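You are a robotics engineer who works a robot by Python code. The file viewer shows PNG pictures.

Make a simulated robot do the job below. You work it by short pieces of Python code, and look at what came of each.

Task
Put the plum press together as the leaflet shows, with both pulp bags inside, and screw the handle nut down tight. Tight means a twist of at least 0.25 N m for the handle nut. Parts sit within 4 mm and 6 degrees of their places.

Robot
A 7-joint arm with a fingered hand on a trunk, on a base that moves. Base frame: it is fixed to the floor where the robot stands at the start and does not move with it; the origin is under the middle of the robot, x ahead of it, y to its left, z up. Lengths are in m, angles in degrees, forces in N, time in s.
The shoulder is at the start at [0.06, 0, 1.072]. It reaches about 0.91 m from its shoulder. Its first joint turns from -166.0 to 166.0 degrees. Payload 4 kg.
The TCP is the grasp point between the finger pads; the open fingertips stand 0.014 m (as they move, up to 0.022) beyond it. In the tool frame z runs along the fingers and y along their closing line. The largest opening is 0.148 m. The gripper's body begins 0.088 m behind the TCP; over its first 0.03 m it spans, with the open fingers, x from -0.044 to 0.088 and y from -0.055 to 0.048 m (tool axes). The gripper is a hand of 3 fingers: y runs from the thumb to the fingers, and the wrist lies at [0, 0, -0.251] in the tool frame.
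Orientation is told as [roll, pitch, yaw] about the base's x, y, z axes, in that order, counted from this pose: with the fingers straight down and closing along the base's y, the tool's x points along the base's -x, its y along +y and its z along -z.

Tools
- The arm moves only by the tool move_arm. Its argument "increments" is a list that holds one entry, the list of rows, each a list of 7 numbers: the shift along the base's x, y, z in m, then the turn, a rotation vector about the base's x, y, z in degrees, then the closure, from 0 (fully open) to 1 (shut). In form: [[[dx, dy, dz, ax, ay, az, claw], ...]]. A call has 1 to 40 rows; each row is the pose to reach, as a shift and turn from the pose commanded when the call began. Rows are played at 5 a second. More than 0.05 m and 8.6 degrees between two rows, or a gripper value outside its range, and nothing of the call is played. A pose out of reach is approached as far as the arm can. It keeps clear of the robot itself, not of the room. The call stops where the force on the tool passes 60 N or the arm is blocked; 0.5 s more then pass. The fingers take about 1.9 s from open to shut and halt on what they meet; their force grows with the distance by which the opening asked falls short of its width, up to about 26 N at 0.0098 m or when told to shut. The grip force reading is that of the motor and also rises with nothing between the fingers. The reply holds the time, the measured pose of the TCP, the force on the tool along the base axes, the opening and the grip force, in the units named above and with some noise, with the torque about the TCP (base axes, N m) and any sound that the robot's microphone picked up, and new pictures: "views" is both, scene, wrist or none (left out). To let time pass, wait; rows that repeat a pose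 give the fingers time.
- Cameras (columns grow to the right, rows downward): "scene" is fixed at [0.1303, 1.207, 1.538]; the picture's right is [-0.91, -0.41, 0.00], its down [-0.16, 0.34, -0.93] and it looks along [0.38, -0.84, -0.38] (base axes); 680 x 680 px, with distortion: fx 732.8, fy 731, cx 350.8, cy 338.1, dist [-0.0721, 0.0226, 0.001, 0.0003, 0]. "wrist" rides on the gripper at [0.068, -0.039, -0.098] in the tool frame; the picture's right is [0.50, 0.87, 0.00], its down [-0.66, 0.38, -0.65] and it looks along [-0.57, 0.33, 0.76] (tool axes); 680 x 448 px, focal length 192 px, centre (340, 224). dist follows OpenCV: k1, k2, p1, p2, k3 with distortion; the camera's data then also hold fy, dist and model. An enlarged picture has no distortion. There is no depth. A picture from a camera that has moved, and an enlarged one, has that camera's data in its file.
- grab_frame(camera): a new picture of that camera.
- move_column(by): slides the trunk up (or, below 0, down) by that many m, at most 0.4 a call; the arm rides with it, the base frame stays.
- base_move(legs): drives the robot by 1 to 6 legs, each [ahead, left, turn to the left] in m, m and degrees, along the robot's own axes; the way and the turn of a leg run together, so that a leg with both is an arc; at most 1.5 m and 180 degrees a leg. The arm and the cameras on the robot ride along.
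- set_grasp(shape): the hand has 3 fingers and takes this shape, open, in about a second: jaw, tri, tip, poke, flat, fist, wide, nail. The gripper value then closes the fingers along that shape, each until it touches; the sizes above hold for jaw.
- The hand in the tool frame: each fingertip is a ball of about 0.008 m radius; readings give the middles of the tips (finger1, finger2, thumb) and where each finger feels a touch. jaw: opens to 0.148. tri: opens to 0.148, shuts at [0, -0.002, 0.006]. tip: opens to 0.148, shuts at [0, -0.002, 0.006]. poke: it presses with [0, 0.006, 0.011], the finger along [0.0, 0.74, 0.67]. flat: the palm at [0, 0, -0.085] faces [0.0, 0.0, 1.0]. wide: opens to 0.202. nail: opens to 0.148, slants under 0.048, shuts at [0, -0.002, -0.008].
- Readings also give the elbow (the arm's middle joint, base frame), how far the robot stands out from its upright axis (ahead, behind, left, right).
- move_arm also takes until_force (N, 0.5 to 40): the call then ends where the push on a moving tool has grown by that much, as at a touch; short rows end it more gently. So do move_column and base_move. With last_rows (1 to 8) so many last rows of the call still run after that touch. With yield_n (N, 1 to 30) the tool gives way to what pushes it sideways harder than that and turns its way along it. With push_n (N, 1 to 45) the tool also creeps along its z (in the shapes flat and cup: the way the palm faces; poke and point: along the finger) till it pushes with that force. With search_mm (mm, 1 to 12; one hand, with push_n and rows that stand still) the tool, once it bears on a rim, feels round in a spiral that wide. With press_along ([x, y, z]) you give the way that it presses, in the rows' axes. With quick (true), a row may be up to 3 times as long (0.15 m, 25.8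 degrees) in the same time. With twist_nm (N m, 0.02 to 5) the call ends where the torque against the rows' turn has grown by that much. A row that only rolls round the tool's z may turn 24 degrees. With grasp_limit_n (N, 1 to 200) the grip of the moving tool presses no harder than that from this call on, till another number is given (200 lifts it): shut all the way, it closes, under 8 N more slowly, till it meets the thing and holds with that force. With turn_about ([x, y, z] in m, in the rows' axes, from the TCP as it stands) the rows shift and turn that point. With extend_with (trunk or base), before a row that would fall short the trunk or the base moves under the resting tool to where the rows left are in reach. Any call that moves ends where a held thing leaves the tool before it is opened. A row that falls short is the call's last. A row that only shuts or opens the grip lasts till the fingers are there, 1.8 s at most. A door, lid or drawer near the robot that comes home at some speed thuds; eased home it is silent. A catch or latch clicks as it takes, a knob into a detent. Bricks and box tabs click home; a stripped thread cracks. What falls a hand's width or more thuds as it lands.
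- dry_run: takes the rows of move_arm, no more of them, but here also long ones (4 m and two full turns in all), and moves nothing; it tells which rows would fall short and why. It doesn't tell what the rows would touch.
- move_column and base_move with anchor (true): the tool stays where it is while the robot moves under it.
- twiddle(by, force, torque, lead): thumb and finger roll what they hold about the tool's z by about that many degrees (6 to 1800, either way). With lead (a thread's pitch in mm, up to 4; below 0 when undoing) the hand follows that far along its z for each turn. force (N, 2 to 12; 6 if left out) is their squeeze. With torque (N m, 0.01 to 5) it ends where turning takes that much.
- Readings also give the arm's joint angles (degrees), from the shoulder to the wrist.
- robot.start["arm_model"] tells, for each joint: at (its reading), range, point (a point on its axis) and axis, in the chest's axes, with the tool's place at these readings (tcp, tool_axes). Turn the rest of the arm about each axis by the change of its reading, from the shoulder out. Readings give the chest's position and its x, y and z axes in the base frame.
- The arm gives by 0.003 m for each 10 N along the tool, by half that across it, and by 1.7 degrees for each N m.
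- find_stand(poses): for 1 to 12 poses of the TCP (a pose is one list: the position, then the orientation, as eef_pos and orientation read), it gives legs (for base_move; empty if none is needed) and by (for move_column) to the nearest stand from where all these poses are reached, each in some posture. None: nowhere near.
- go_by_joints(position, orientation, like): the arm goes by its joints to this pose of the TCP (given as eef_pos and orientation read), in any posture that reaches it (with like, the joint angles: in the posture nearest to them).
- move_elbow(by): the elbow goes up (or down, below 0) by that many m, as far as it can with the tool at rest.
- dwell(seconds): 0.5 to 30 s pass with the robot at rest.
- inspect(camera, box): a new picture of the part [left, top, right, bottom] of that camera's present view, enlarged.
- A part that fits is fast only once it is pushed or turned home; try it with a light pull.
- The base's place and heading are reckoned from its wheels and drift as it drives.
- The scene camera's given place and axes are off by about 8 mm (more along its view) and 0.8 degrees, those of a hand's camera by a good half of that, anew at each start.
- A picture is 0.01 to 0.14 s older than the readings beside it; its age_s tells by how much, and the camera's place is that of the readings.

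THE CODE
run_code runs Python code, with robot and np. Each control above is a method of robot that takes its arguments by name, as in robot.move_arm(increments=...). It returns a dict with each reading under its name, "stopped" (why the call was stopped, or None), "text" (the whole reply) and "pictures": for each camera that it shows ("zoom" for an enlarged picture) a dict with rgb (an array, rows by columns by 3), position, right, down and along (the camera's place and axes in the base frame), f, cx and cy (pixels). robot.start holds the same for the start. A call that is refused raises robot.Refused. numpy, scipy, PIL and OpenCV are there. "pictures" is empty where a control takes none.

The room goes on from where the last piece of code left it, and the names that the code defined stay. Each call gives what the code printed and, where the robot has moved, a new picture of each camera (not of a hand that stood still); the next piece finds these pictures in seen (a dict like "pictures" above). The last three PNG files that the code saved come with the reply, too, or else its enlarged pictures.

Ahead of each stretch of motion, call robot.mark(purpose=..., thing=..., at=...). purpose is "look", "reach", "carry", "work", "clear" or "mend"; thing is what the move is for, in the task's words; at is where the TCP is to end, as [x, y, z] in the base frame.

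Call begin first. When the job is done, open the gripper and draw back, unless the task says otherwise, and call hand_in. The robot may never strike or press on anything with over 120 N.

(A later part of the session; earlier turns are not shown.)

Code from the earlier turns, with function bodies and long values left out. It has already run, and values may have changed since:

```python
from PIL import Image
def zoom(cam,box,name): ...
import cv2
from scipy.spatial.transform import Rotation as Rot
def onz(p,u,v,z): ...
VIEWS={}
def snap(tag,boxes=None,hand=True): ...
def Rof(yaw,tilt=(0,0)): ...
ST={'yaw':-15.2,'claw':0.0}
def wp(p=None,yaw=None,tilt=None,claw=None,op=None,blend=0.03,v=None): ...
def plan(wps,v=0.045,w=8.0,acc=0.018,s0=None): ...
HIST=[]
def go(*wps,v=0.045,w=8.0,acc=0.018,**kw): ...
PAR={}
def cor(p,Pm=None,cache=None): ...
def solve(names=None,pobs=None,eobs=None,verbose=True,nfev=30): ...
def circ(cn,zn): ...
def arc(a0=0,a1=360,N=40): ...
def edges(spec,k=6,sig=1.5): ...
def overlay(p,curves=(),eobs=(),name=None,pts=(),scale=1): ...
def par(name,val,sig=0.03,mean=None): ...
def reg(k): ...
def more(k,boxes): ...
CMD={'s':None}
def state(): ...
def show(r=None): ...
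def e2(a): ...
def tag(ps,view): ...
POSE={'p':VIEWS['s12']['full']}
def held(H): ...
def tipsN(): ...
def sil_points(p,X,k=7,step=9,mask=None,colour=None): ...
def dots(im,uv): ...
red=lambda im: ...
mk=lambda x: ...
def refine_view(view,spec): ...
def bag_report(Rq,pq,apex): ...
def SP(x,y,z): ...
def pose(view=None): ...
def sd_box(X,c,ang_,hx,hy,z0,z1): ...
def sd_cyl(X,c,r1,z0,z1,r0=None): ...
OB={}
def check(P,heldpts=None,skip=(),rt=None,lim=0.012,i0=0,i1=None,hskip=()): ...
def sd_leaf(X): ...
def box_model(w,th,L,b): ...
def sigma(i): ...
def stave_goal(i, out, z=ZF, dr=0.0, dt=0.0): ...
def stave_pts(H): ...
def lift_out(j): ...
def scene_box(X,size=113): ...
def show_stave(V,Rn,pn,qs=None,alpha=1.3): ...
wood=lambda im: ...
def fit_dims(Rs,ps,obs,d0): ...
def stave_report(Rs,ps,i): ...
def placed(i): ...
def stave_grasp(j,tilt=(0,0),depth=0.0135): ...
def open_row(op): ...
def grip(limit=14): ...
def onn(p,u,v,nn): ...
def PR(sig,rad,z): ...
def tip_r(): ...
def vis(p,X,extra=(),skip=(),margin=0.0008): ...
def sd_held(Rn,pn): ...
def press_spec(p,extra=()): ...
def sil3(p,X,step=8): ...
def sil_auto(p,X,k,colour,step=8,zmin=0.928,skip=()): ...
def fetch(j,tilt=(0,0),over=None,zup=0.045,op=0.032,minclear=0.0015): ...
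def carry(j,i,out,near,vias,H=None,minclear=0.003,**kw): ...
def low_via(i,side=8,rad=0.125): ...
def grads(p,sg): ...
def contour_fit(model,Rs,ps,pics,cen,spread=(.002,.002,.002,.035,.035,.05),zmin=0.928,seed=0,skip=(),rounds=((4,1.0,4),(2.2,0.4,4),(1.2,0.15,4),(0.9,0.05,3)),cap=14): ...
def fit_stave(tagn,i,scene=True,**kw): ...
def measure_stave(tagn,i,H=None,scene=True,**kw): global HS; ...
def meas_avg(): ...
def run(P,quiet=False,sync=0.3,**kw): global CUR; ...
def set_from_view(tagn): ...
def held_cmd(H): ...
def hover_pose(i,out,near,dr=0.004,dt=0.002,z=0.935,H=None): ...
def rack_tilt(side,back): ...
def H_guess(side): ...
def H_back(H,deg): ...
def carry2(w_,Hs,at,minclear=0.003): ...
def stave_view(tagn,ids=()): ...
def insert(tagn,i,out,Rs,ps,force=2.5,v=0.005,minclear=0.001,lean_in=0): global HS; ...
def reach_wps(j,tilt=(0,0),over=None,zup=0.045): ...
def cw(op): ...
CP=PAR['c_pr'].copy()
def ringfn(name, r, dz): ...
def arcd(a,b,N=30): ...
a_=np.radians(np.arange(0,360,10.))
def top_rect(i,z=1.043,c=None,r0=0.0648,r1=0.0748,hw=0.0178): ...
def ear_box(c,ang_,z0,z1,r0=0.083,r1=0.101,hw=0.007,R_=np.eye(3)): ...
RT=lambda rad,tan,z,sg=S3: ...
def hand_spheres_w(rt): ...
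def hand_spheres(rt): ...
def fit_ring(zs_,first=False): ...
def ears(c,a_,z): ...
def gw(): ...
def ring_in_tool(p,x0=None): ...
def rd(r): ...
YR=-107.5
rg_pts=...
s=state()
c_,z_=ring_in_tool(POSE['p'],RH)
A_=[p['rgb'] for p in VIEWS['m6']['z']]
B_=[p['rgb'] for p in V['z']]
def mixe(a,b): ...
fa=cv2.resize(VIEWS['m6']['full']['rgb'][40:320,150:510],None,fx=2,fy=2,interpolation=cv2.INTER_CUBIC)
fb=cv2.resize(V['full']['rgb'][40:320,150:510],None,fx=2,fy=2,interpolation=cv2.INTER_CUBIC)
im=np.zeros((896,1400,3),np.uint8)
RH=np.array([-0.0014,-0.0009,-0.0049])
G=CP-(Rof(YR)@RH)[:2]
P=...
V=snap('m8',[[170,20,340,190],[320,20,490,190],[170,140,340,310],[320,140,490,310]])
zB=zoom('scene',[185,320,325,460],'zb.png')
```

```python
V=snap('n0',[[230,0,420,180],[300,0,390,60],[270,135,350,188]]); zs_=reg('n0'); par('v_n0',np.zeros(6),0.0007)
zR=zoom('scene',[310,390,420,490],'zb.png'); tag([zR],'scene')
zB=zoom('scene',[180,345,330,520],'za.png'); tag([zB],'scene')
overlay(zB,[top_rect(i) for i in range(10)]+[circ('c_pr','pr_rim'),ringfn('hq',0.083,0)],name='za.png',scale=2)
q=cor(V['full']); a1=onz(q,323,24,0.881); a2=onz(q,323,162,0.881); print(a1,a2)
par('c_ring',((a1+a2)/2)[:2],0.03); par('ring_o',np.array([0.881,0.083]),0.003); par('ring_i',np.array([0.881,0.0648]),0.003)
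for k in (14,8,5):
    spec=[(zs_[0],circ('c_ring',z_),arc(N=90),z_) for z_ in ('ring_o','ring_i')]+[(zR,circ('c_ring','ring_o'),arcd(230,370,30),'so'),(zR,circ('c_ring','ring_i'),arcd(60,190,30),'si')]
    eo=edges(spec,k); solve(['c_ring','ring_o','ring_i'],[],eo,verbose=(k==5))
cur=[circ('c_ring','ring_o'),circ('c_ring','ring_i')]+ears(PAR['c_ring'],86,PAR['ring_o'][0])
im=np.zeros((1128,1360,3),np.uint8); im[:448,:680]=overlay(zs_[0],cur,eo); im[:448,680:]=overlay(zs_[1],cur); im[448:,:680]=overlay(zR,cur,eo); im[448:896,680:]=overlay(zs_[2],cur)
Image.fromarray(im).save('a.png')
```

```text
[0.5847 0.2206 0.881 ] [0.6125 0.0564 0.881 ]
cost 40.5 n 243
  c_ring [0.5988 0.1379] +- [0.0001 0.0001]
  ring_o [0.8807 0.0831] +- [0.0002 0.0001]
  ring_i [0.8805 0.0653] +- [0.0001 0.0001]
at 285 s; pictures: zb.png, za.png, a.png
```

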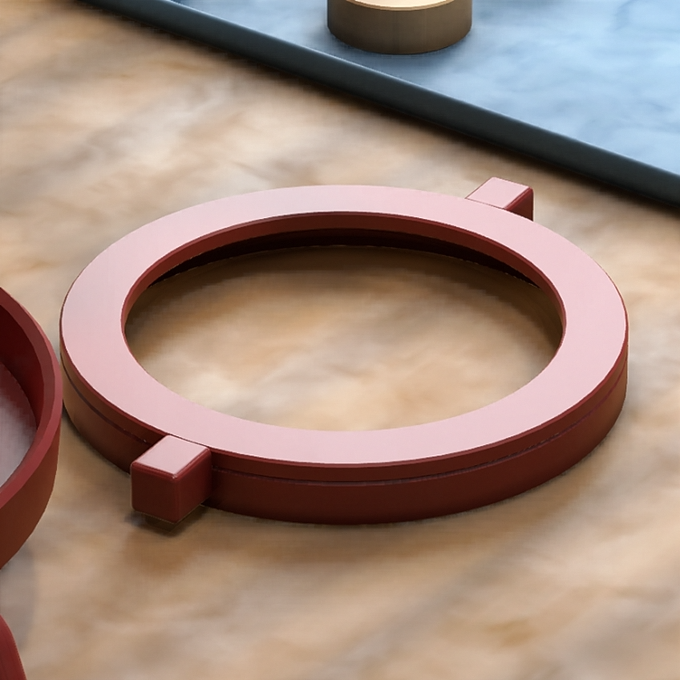

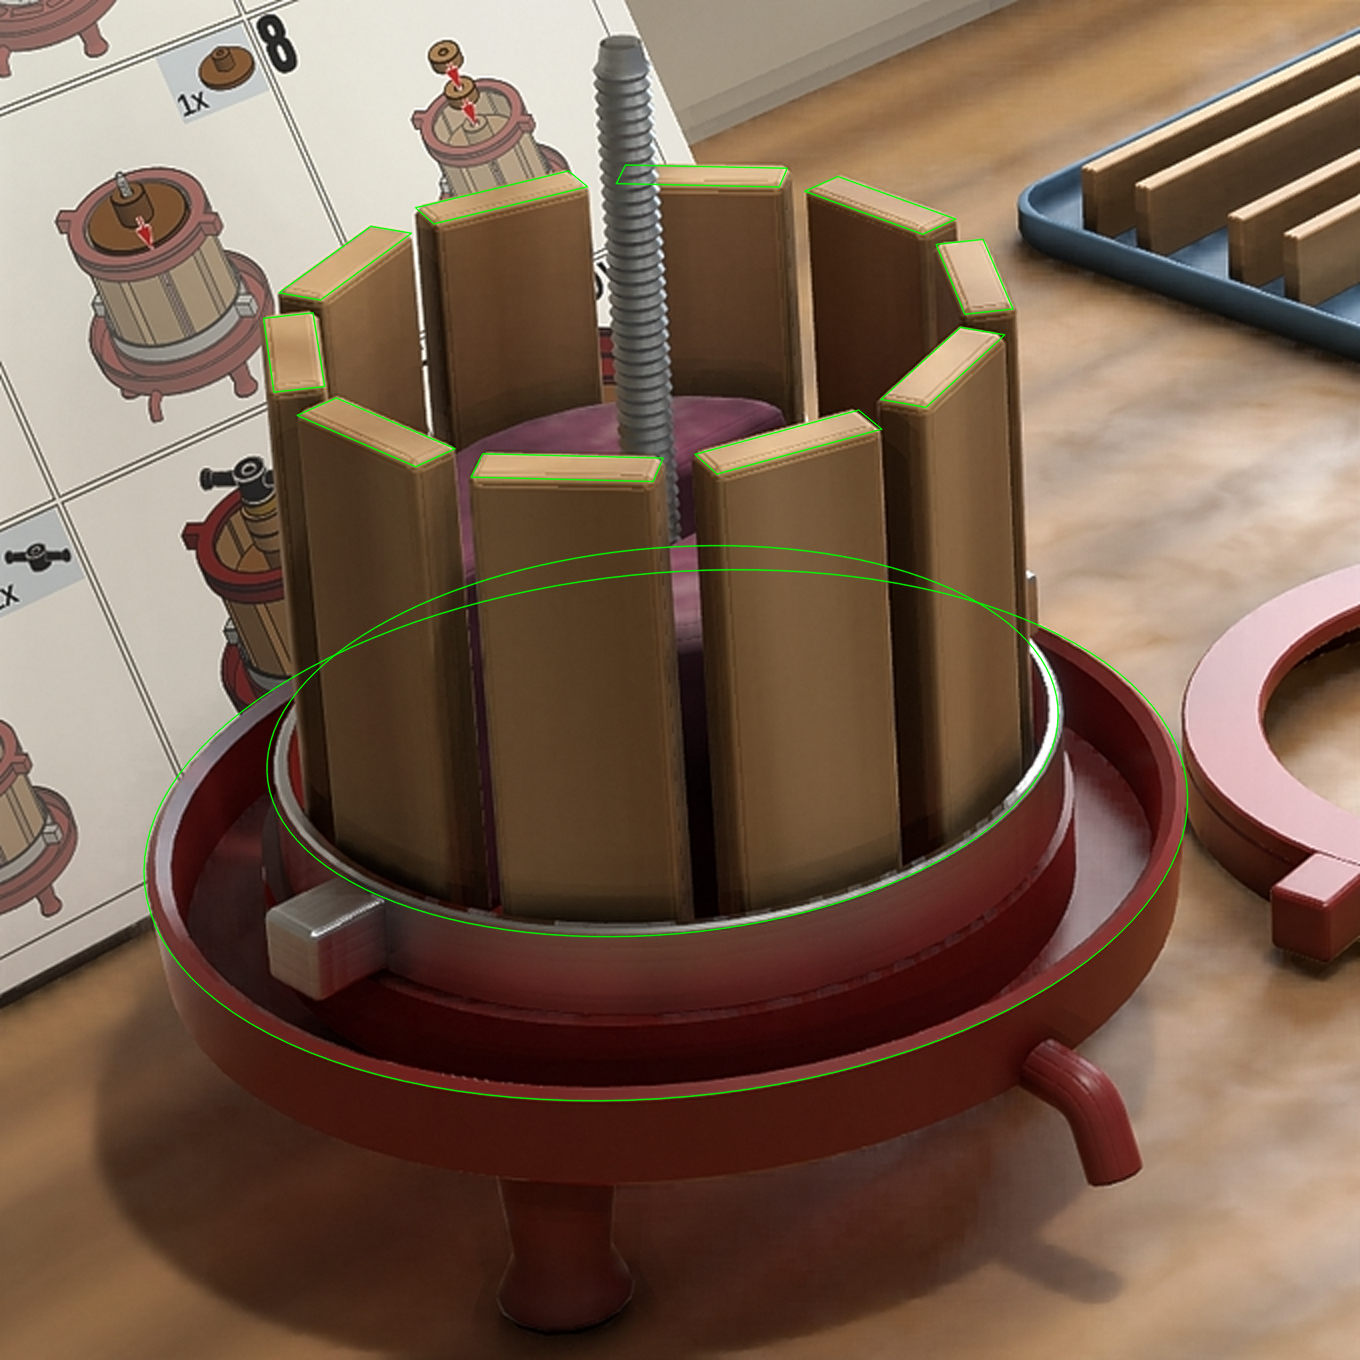

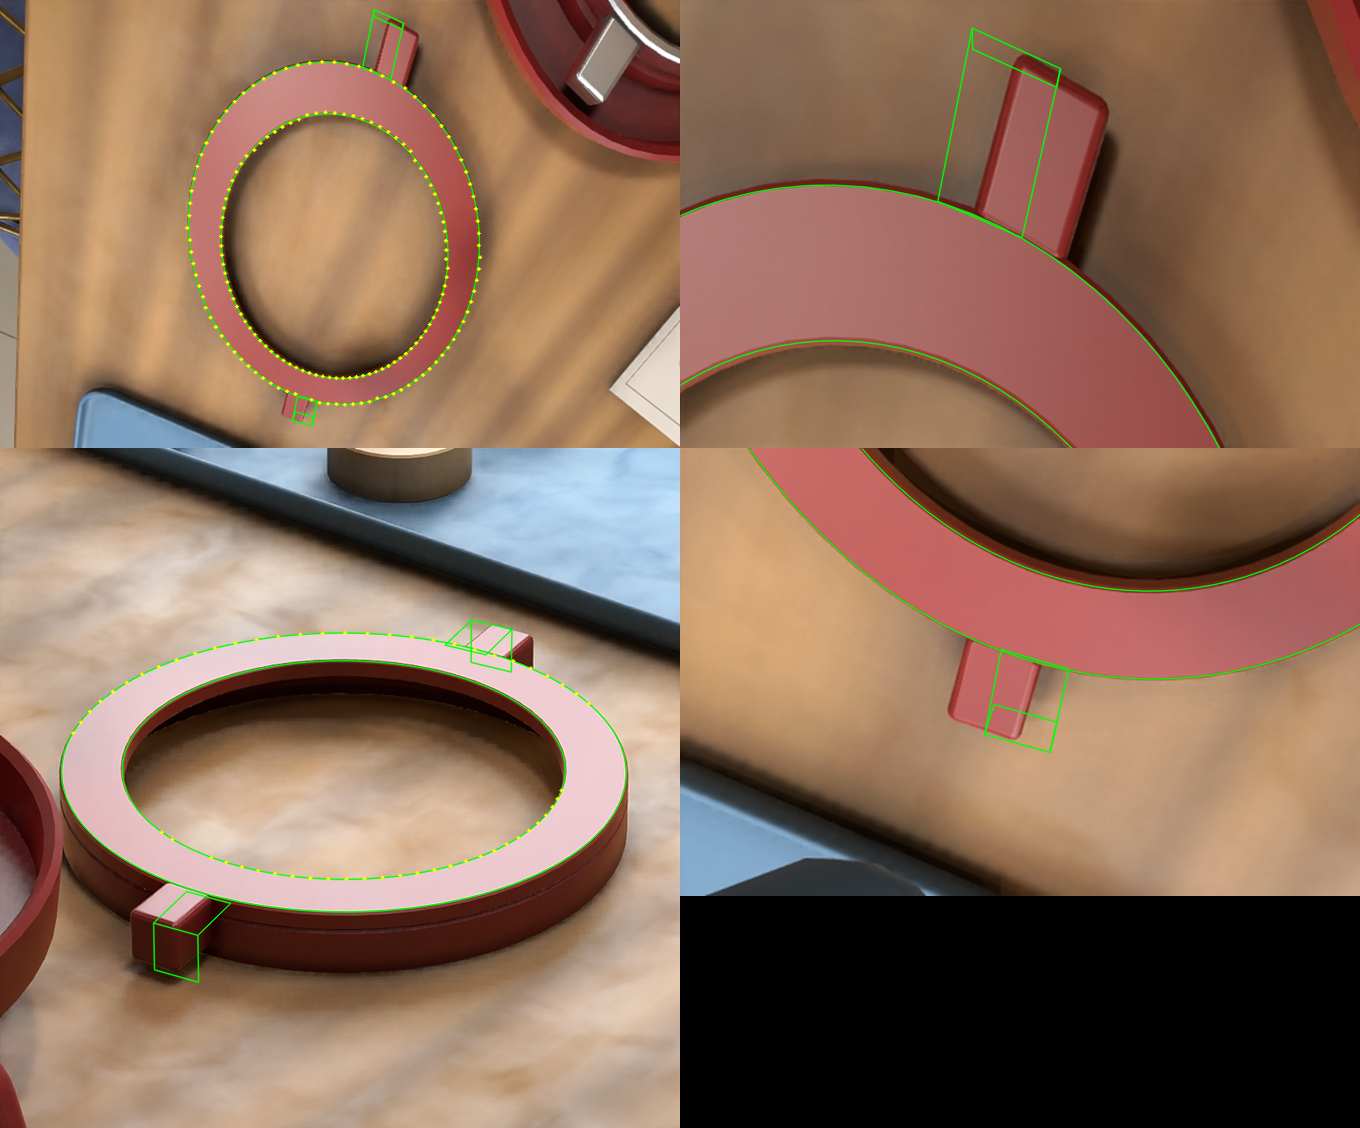

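```python
CR=PAR['c_ring'].copy(); EA=81.2; YG=EA+90-360
TG=CR+e2(EA+180)*0.080
robot.mark(purpose='mend',thing='top ring',at=[float(TG[0]),float(TG[1]),0.8775])
r=robot.set_grasp(shape='jaw'); CUR=r; HIST.append(r); ST['claw']=0.0; CMD['s'][6]=0.0; POSE['p']=robot.grab_frame(camera='wrist')['pictures']['wrist']; show(r)
OB['ring']=lambda X:sd_cyl(X,CR,0.083,0.86,0.8807,0.064)
P=plan([wp([TG[0],TG[1],0.95],yaw=YG,tilt=(0,0),op=0.052,blend=0.02),wp([TG[0],TG[1],0.912],v=0.02)],v=0.04,acc=0.012)
check(P,lim=0.03)
r=run(P)
V=snap('n1',[[230,90,430,290],[250,150,400,260]]); zs_=reg('n1'); par('v_n1',np.zeros(6),1e-5)
Image.fromarray(POSE['p']['rgb']).resize((1360,896),Image.LANCZOS).save('w.png')
zR=zoom('scene',[335,350,425,440],'zb.png'); tag([zR],'scene')
```

```text
t 286.3 p [0.6228, 0.1106, 1.1059] yaw -107.4 tilt [-0.  -0.1] F [-1.1, -0.4, 0.0] T [0.0, 0.0, -0.01] op 0.1391 gf 0.0 q [-13.3, 13.6, 5.1, 103.4, -1.3, 63.0, 21.0] trunk 0.002
   tips [[0.0691, 0.0403, 0.0072], [-0.0689, 0.0394, 0.0067], [-0.0005, -0.0795, 0.0064]]
14 rows; reach 0.4670 at 0.0; near: {'ring': (np.float64(24.7), 14.0, 'h8')}
t 289.7 p [0.5875, 0.0594, 0.9115] yaw -188.7 tilt [0.1 0.3] F [-0.4, 0.0, -0.5] T [0.01, -0.01, -0.01] op 0.0495 gf 0.1 q [-17.6, 29.9, -8.6, 121.6, 9.1, 29.4, 85.6] trunk 0.002
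   tips [[0.0271, 0.0154, 0.0054], [-0.0273, 0.0147, 0.005], [0.0002, -0.0322, 0.0061]]
   tcp [0.5864 0.0591 0.9112] meas-cmd [-0.2  0.2 -0.8] [0.2 0.1 0.4]
at 290 s; pictures: scene, wrist, w.png, zb.png
```

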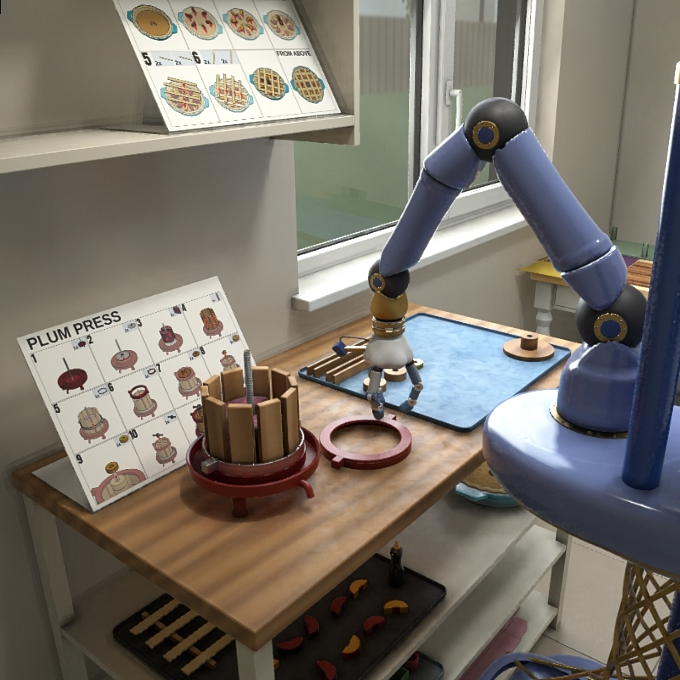

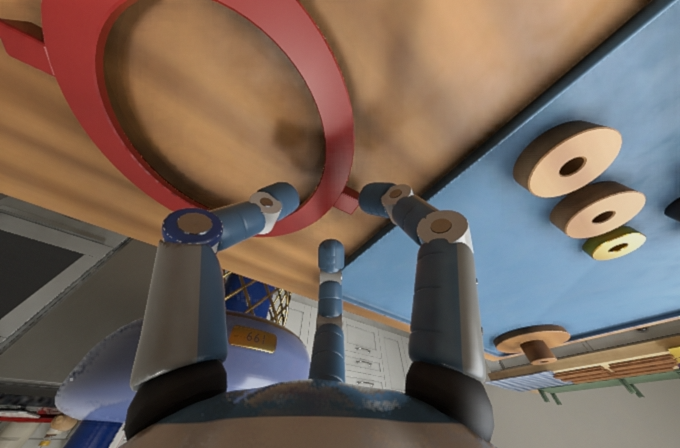

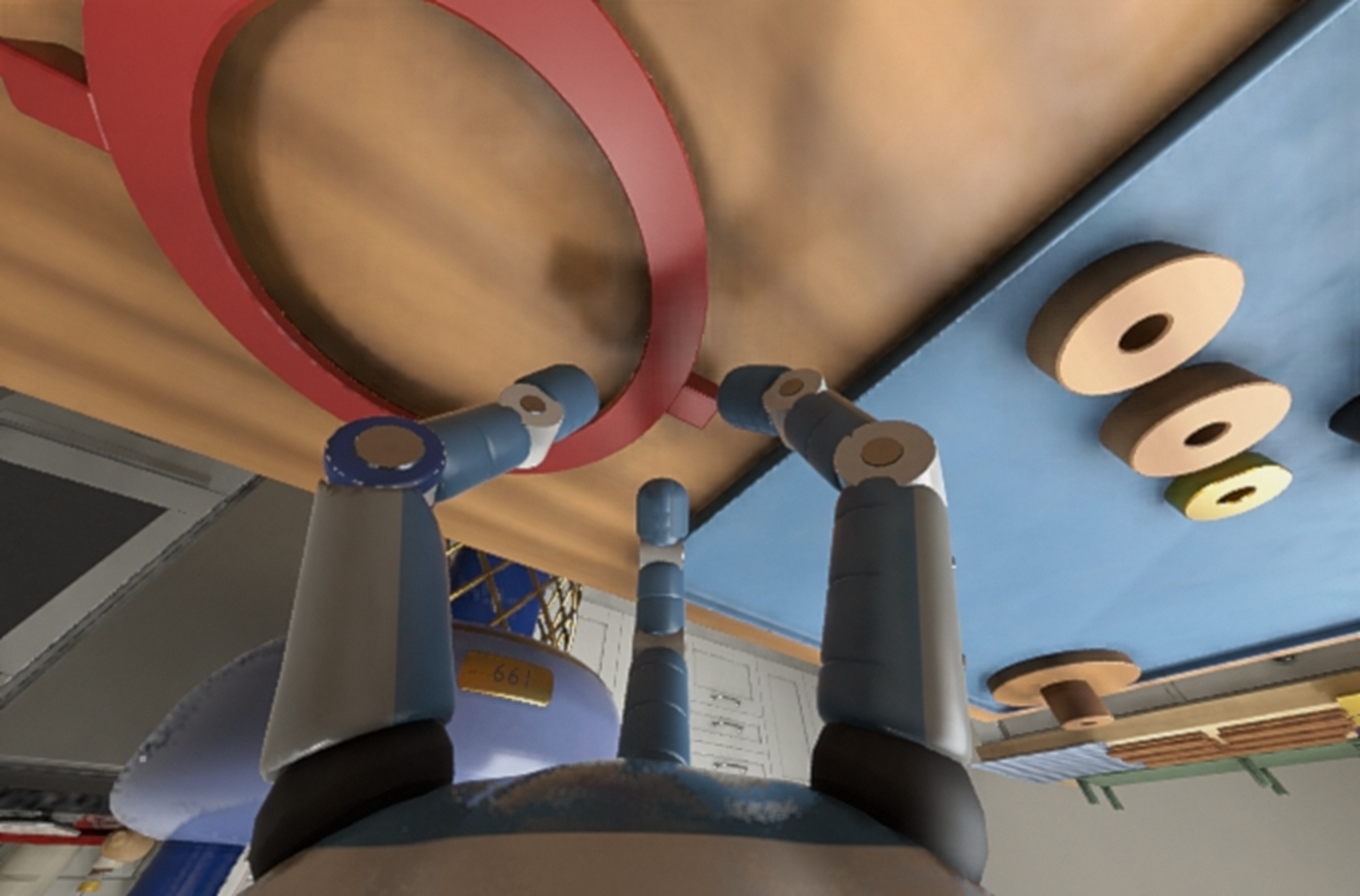

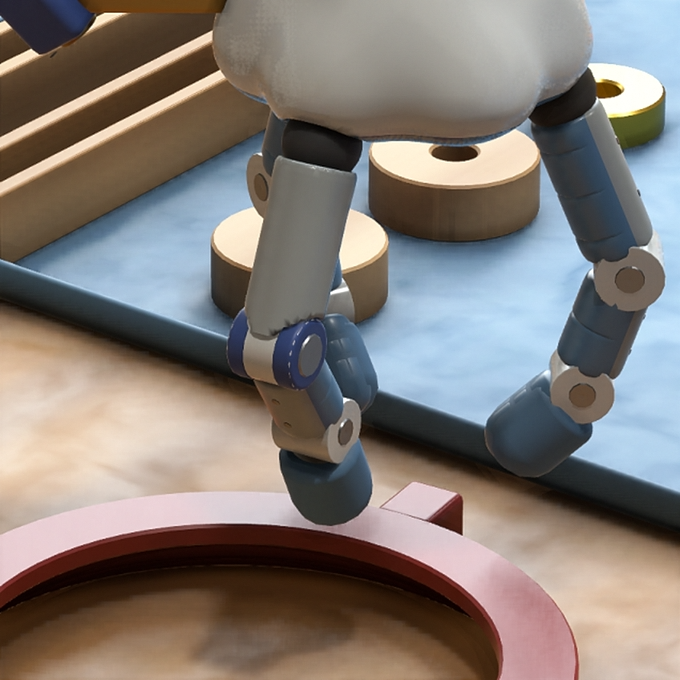

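```python
zs_=zs_+more('n1',[[20,0,380,237],[0,0,90,90],[495,105,660,275]])
Rt,Pt=pose()
def fit_ring2(pics,x0,spec_fn,ks=(10,6,4),names=('rp',)):
    par('rp',x0,0.05)
    for k in ks:
        eo=edges(spec_fn(),k); solve(list(names),[],eo,verbose=(k==ks[-1]))
    return eo
PAR['rpd']=np.array([0.0650,0.0828]); par('rpd',PAR['rpd'],0.0004)
def sp1():
    A0=EA+180
    return [(zs_[2],ringfn('rp',('rpd',0),0),np.r_[arcd(A0+8,A0+62,20),arcd(A0+150,A0+290,40)],'i'),(zs_[2],ringfn('rp',('rpd',1),0),np.r_[arcd(A0-30,A0-10,6),arcd(A0+10,A0+62,20),arcd(A0+190,A0+285,30)],'o')]
eo=fit_ring2(zs_,np.r_[CR,0.8807,0,0],sp1,names=('rp',))
def ears_t(a,ang_,r1=0.101,hw=0.007):
    R_=Rot.from_rotvec([a[3],a[4],0]).as_matrix(); return ear_box(a[:3],ang_,-0.016,-0.001,r1=r1,hw=hw,R_=R_)+ear_box(a[:3],ang_+180,-0.016,-0.001,r1=r1,hw=hw,R_=R_)
cur=[ringfn('rp',('rpd',0),0),ringfn('rp',('rpd',1),0)]+ears_t(PAR['rp'],EA)
Image.fromarray(np.vstack([np.hstack([overlay(zs_[2],cur,eo),overlay(zs_[1],cur,eo)]),np.hstack([overlay(zs_[3],cur,eo),zs_[4]['rgb']])])).save('a.png'); print(Pt,state())
```

```text
cost 47.6 n 107
  rp [ 0.5984  0.1356  0.8804  0.0163 -0.0053] +- [0.0002 0.0001 0.0002 0.004  0.0045]
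[0.5853 0.0588 0.9109] [   0.5865    0.0589    0.9118 -188.7437    0.0298    0.1118    0.6482]
at 290 s; pictures: a.png
```

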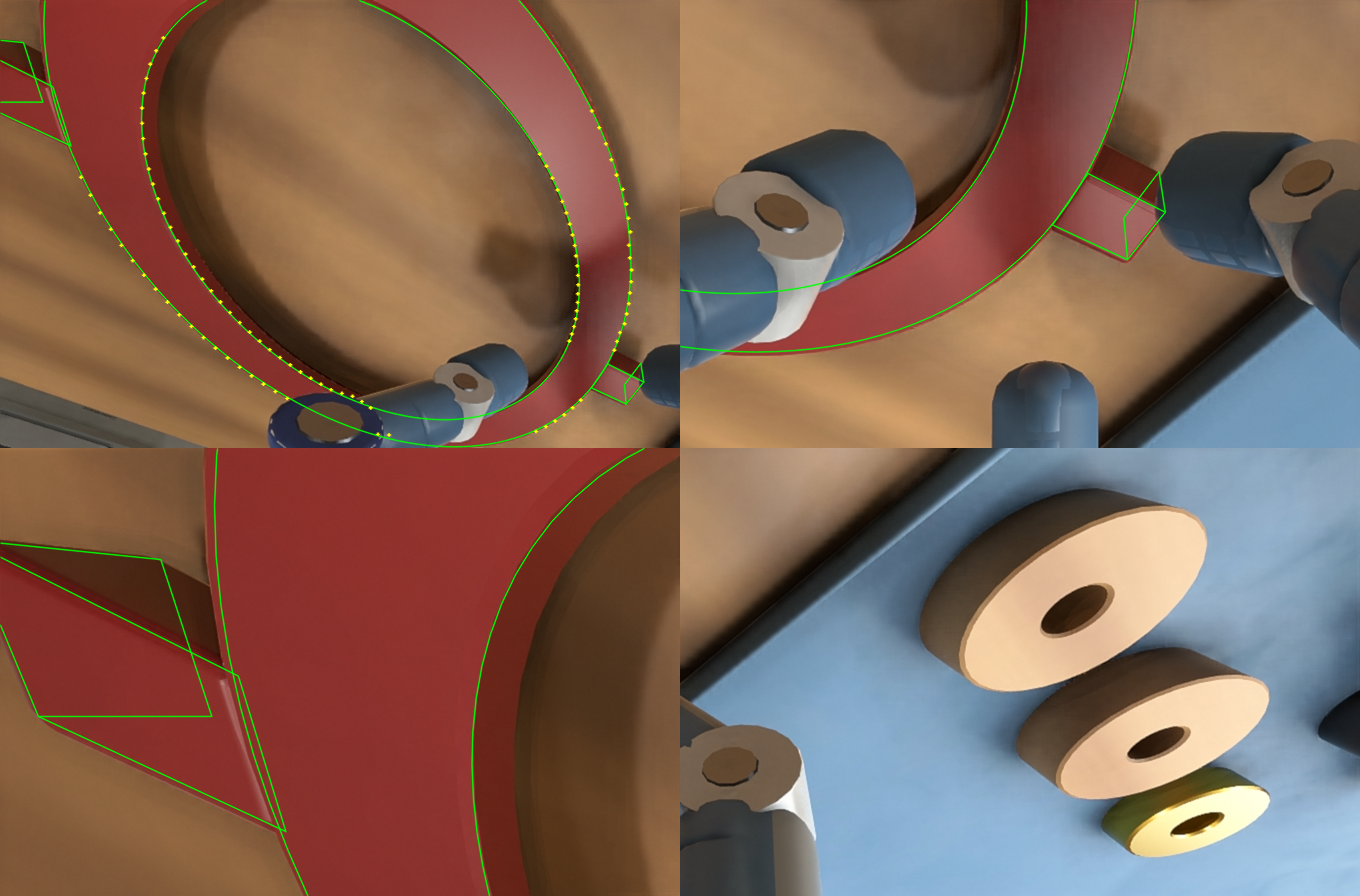

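```python
par('c_ring',PAR['rp'][:2],0.01); par('ring_o',np.array([0.8807,0.0828]),0.0007); par('ring_i',np.array([0.8807,0.0650]),0.0007)
A0=EA+180
for k in (6,4):
    eo=edges([(zs_[2],circ('c_ring','ring_i'),np.r_[arcd(A0+8,A0+62,20),arcd(A0+150,A0+290,40)],'i'),(zs_[2],circ('c_ring','ring_o'),np.r_[arcd(A0-30,A0-10,6),arcd(A0+10,A0+62,20),arcd(A0+190,A0+285,30)],'o')],k); solve(['c_ring','ring_o','ring_i'],[],eo,verbose=(k==4))
TG=PAR['c_ring']+e2(A0)*0.080; zt=(PAR['ring_o'][0]+PAR['ring_i'][0])/2
d=np.r_[TG-Pt[:2],zt-0.0036-Pt[2]]; print(d); s=state()
r=go(wp(s[:3]+d*np.array([1,1,0.45]),blend=0.004),wp(s[:3]+d),v=0.005,acc=0.004,until_force=3)
if not r['stopped'] and 'touch' not in r['text']:
    s=state(); P=np.array([s]*5); P[:,6]=1
    r=run(P,grasp_limit_n=200)
Image.fromarray(POSE['p']['rgb']).resize((1360,896),Image.LANCZOS).save('w.png')
zR=zoom('scene',[345,375,425,455],'zb.png'); tag([zR],'scene')
zW=zoom('wrist',[260,160,400,260],'za.png')
```

```text
cost 19.8 n 106
  c_ring [0.5988 0.1362] +- [0.0003 0.0002]
  ring_o [0.8813 0.0831] +- [0.0004 0.0003]
  ring_i [0.8803 0.0651] +- [0.0004 0.0002]
[ 0.0013 -0.0017 -0.0337]
t 291.8 p [0.5887, 0.0567, 0.8774] yaw -188.6 tilt [0.2 0.2] F [0.1, 0.3, -0.3] T [-0.01, 0.01, 0.01] op 0.0515 gf 0.0 q [-16.2, 35.0, -7.3, 121.0, 10.4, 24.9, 84.1] trunk 0.002
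   tips [[0.029, 0.0168, 0.0054], [-0.0291, 0.0174, 0.0059], [0.0001, -0.0328, 0.006]]
   tcp [0.5887 0.0572 0.8782] meas-cmd [ 0.9 -0.   0.2] [0.1 0.2 0.1]
t 294.6 p [0.5876, 0.058, 0.8789] yaw -188.6 tilt [0.  0.2] F [-0.8, -0.7, -1.1] T [-0.11, -0.02, 0.02] op 0.0206 gf 17.8 q [-16.6, 34.8, -7.6, 121.0, 10.3, 24.9, 84.4] trunk 0.002
   tips [[0.013, 0.0065, 0.0043], [-0.0142, 0.0074, 0.0053], [-0.0002, -0.0189, 0.005]]
   > mean force: [-0.14, 0.01, -0.04]
   > touch: [[0.0088, 0.0051, 0.005], [-0.0094, 0.0059, 0.0047], [-0.0001, -0.0145, 0.0029]]
   tcp [0.5876 0.058  0.8794] meas-cmd [-0.5  0.8  1.3] [ 0.2 -0.1  0.1]
at 295 s; pictures: scene, wrist, w.png, zb.png, za.png
```

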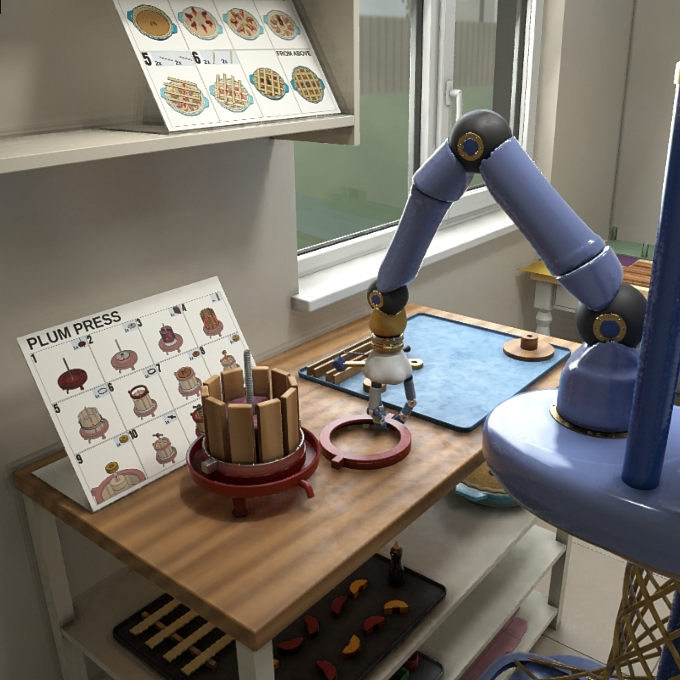

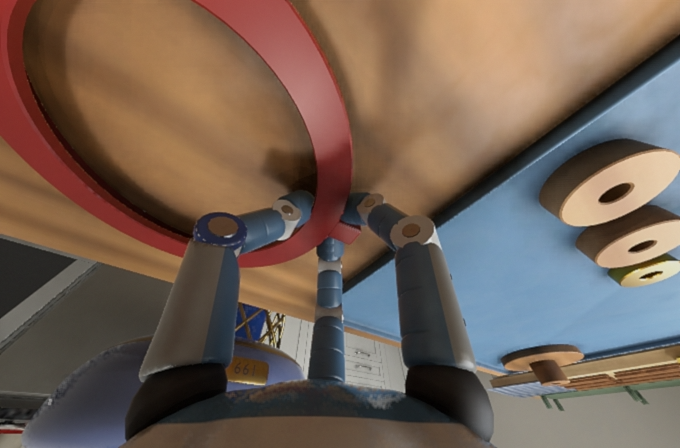

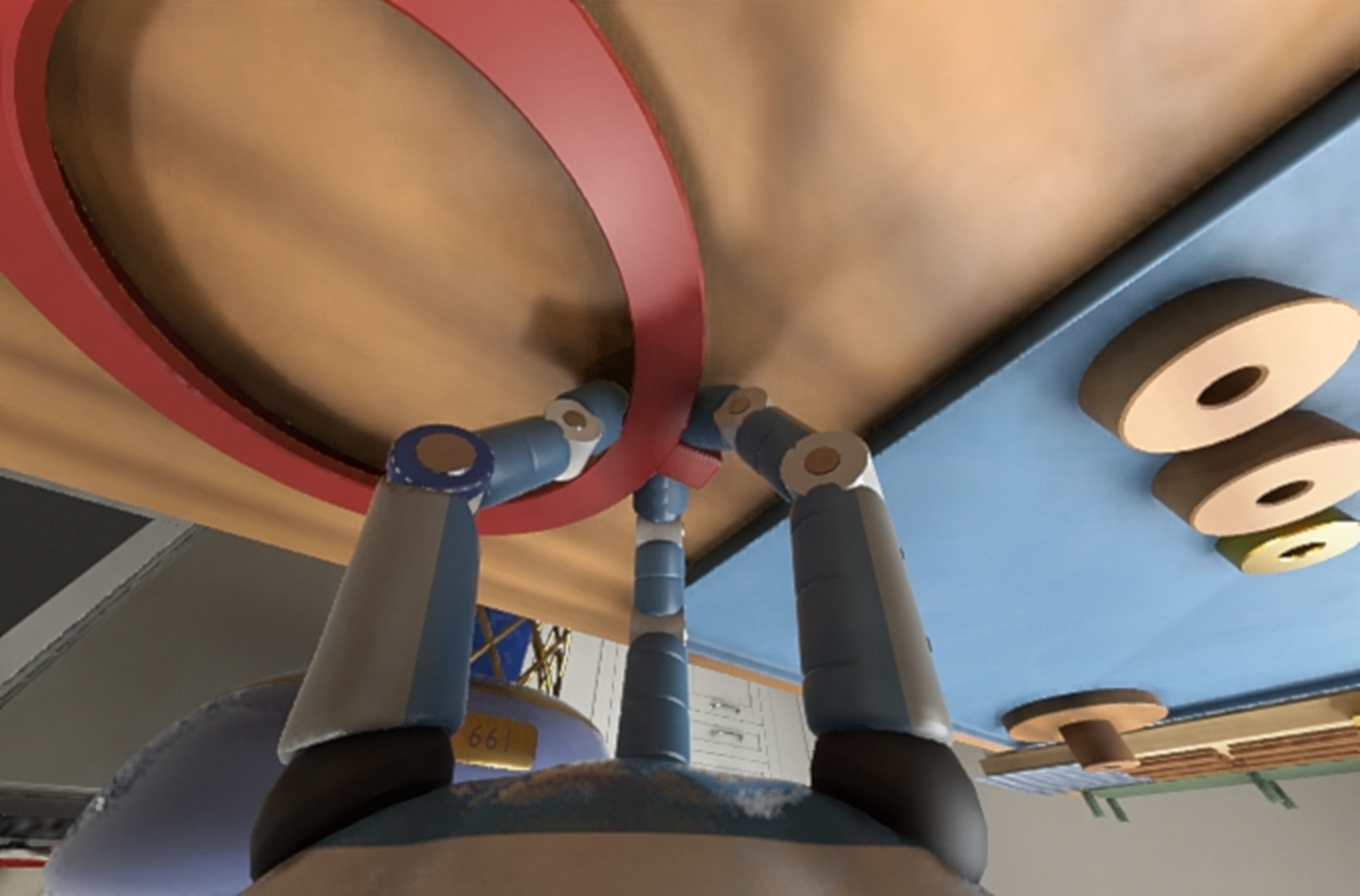

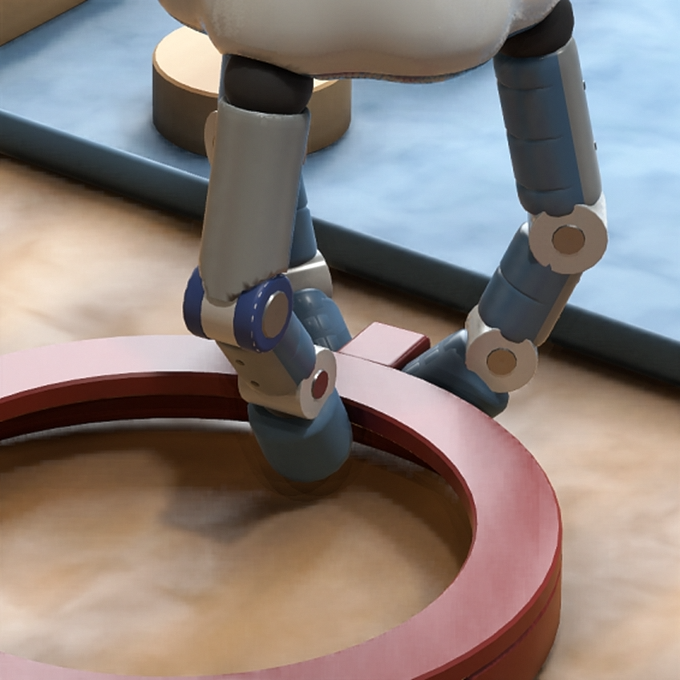

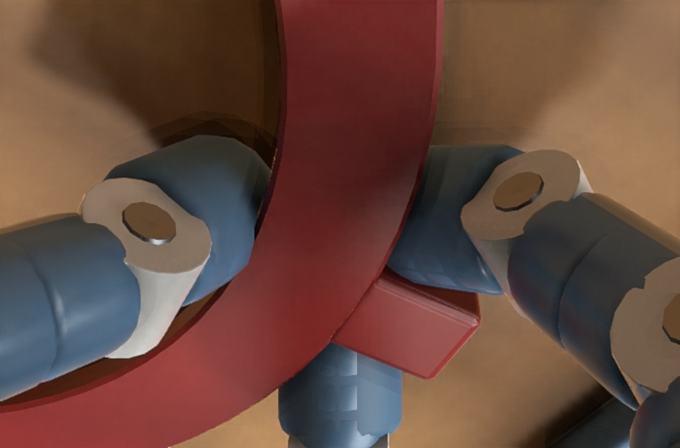

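```python
def sp_hold(p,A0):
    return [(p,ringfn('rp',('rpd',0),0),np.r_[arcd(A0+10,A0+62,25),arcd(A0+175,A0+295,45)],'i'),(p,ringfn('rp',('rpd',1),0),np.r_[arcd(A0-32,A0-10,8),arcd(A0+10,A0+62,25),arcd(A0+205,A0+285,30)],'o')]
s=state(); P=np.array([s]*10); P[:,2]+=np.array([0.001,0.002,0.003,0.004,0.005,0.006,0.007,0.008,0.008,0.008])
r=run(P)
Image.fromarray(POSE['p']['rgb']).resize((1360,896),Image.LANCZOS).save('w.png')
zR=zoom('scene',[310,375,425,490],'zb.png'); tag([zR],'scene')
```

```text
t 296.7 p [0.5892, 0.0579, 0.8858] yaw -188.6 tilt [-0.2  0.4] F [-0.9, -0.5, -5.1] T [-0.32, 0.09, 0.05] op 0.0209 gf 26.1 q [-17.5, 33.7, -8.3, 121.2, 9.8, 25.9, 85.1] trunk 0.002
   tips [[0.0111, 0.0078, 0.0049], [-0.0142, 0.0071, 0.0042], [0.0001, -0.0189, 0.0049]]
   > mean force: [-0.26, 0.03, -4.14]
   > touch: [[0.0089, 0.0048, 0.0054], [-0.0091, 0.005, 0.0056], [0.0, -0.0156, 0.0036]]
   tcp [0.589  0.058  0.8859] meas-cmd [ 0.9  0.8 -0.2] [ 0.2 -0.4  0.2]
at 297 s; pictures: scene, wrist, w.png, zb.png
```

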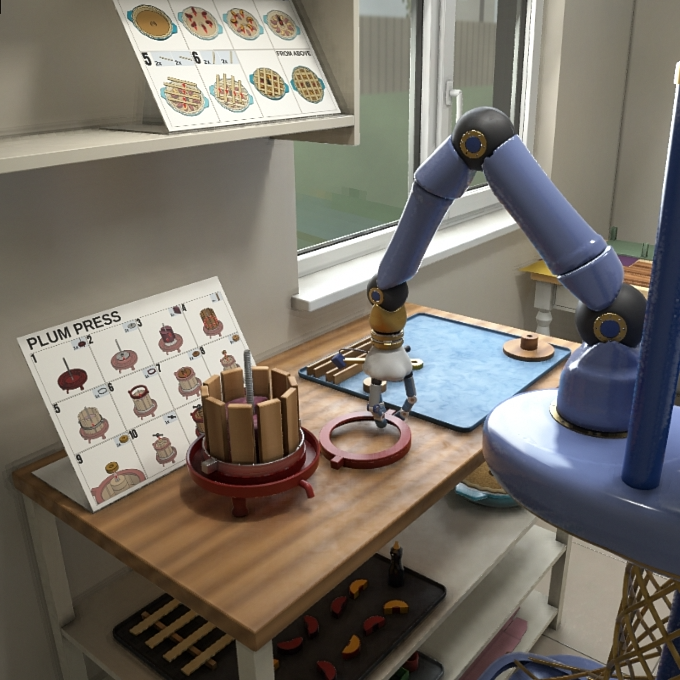

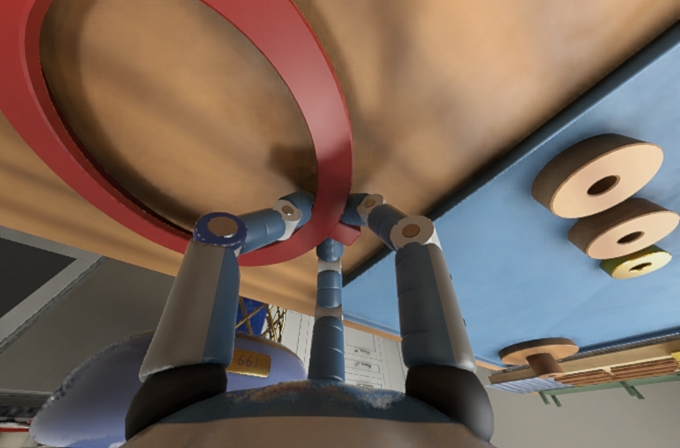

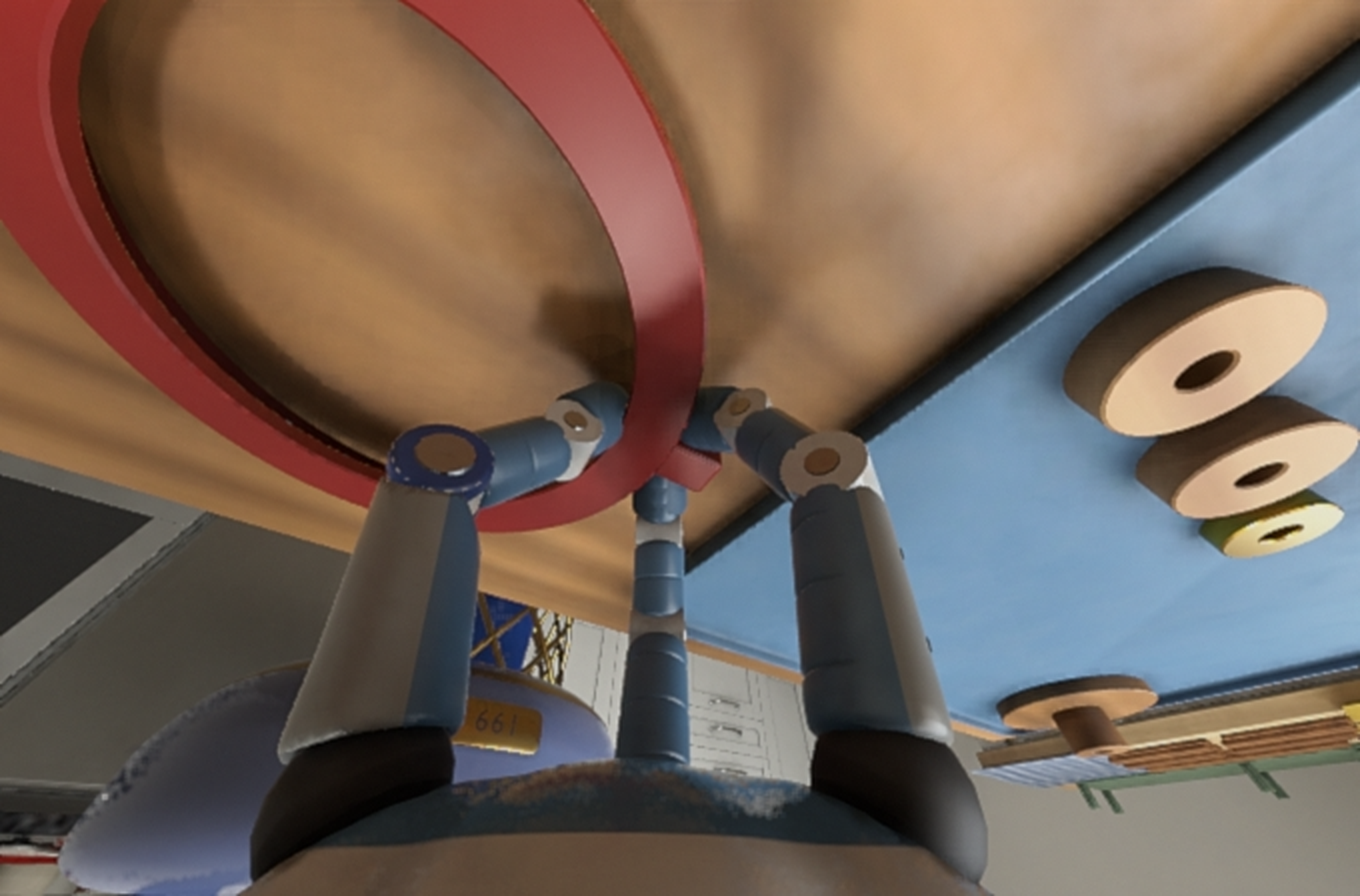

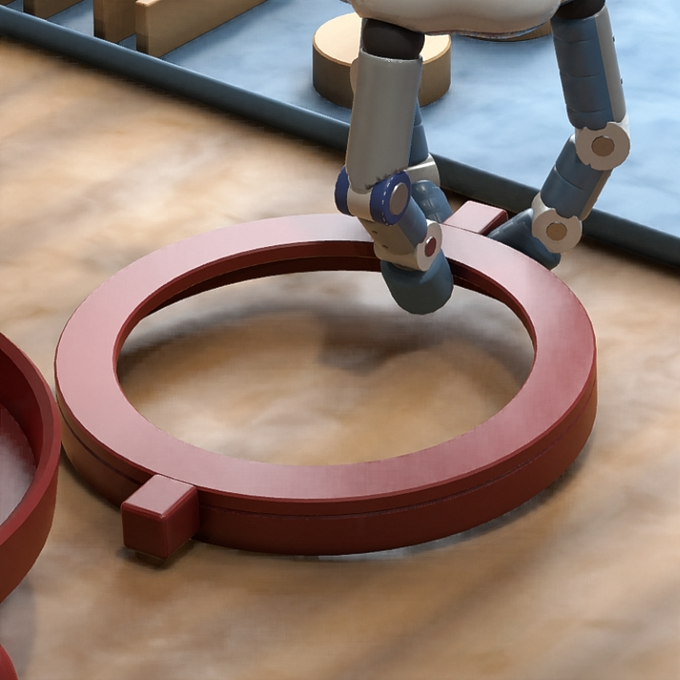

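```python
s=state(); P=np.array([s]*9); P[:,2]+=np.array([0.001,0.0025,0.004,0.0055,0.007,0.0085,0.010,0.010,0.010])
r=run(P)
Ts=[r['torque']]
for k in range(2):
    r2=robot.dwell(seconds=0.5); Ts.append(r2['torque']); print(rd(r2))
print(np.mean(Ts,0))
Image.fromarray(POSE['p']['rgb']).resize((1360,896),Image.LANCZOS).save('w.png')
zR=zoom('scene',[310,375,425,490],'zb.png'); tag([zR],'scene')
```

```text
t 299.0 p [0.5871, 0.0574, 0.8964] yaw -188.7 tilt [0.1 0.4] F [-0.2, -0.5, -4.8] T [-0.39, 0.04, -0.01] op 0.0207 gf 26.1 q [-17.4, 32.1, -8.6, 121.3, 9.7, 27.6, 85.0] trunk 0.002
   tips [[0.0119, 0.0081, 0.0051], [-0.0137, 0.0085, 0.0047], [0.0001, -0.0189, 0.0049]]
   > mean force: [0.15, 0.36, -5.32]
   > touch: [[0.0091, 0.0056, 0.0074], [-0.0112, 0.0058, 0.0075], [-0.0002, -0.014, 0.0055]]
   tcp [0.5879 0.0582 0.8967] meas-cmd [-0.1  0.9  0.6] [ 0.1 -0.2  0.2]
{'z': 0.8962, 'F': ['[-0.46, -0.11, -5.02]'], 'T': [-0.38, 0.04, 0.01], 'touch': ['[[0.0088, 0.0062, 0.0086], [-0.0102, 0.0064, 0.0065], [0.0002, -0.0137, 0.005]]'], 'tips': [[0.0119, 0.0081, 0.0051], [-0.0137, 0.0085, 0.0047], [0.0001, -0.0189, 0.0049]], 'op': 0.0207, 'gf': 26.6, 'st': None}
{'z': 0.8962, 'F': ['[0.44, -0.13, -5.18]'], 'T': [-0.38, 0.06, -0.01], 'touch': ['[[0.0086, 0.0059, 0.0076], [-0.0097, 0.0055, 0.0065], [0.0002, -0.0143, 0.0044]]'], 'tips': [[0.0119, 0.0081, 0.0051], [-0.0137, 0.0085, 0.0047], [0.0001, -0.0189, 0.0049]], 'op': 0.0208, 'gf': 25.9, 'st': None}
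[-0.3833  0.0467 -0.0033]
at 300 s; pictures: scene, wrist, w.png, zb.png
```

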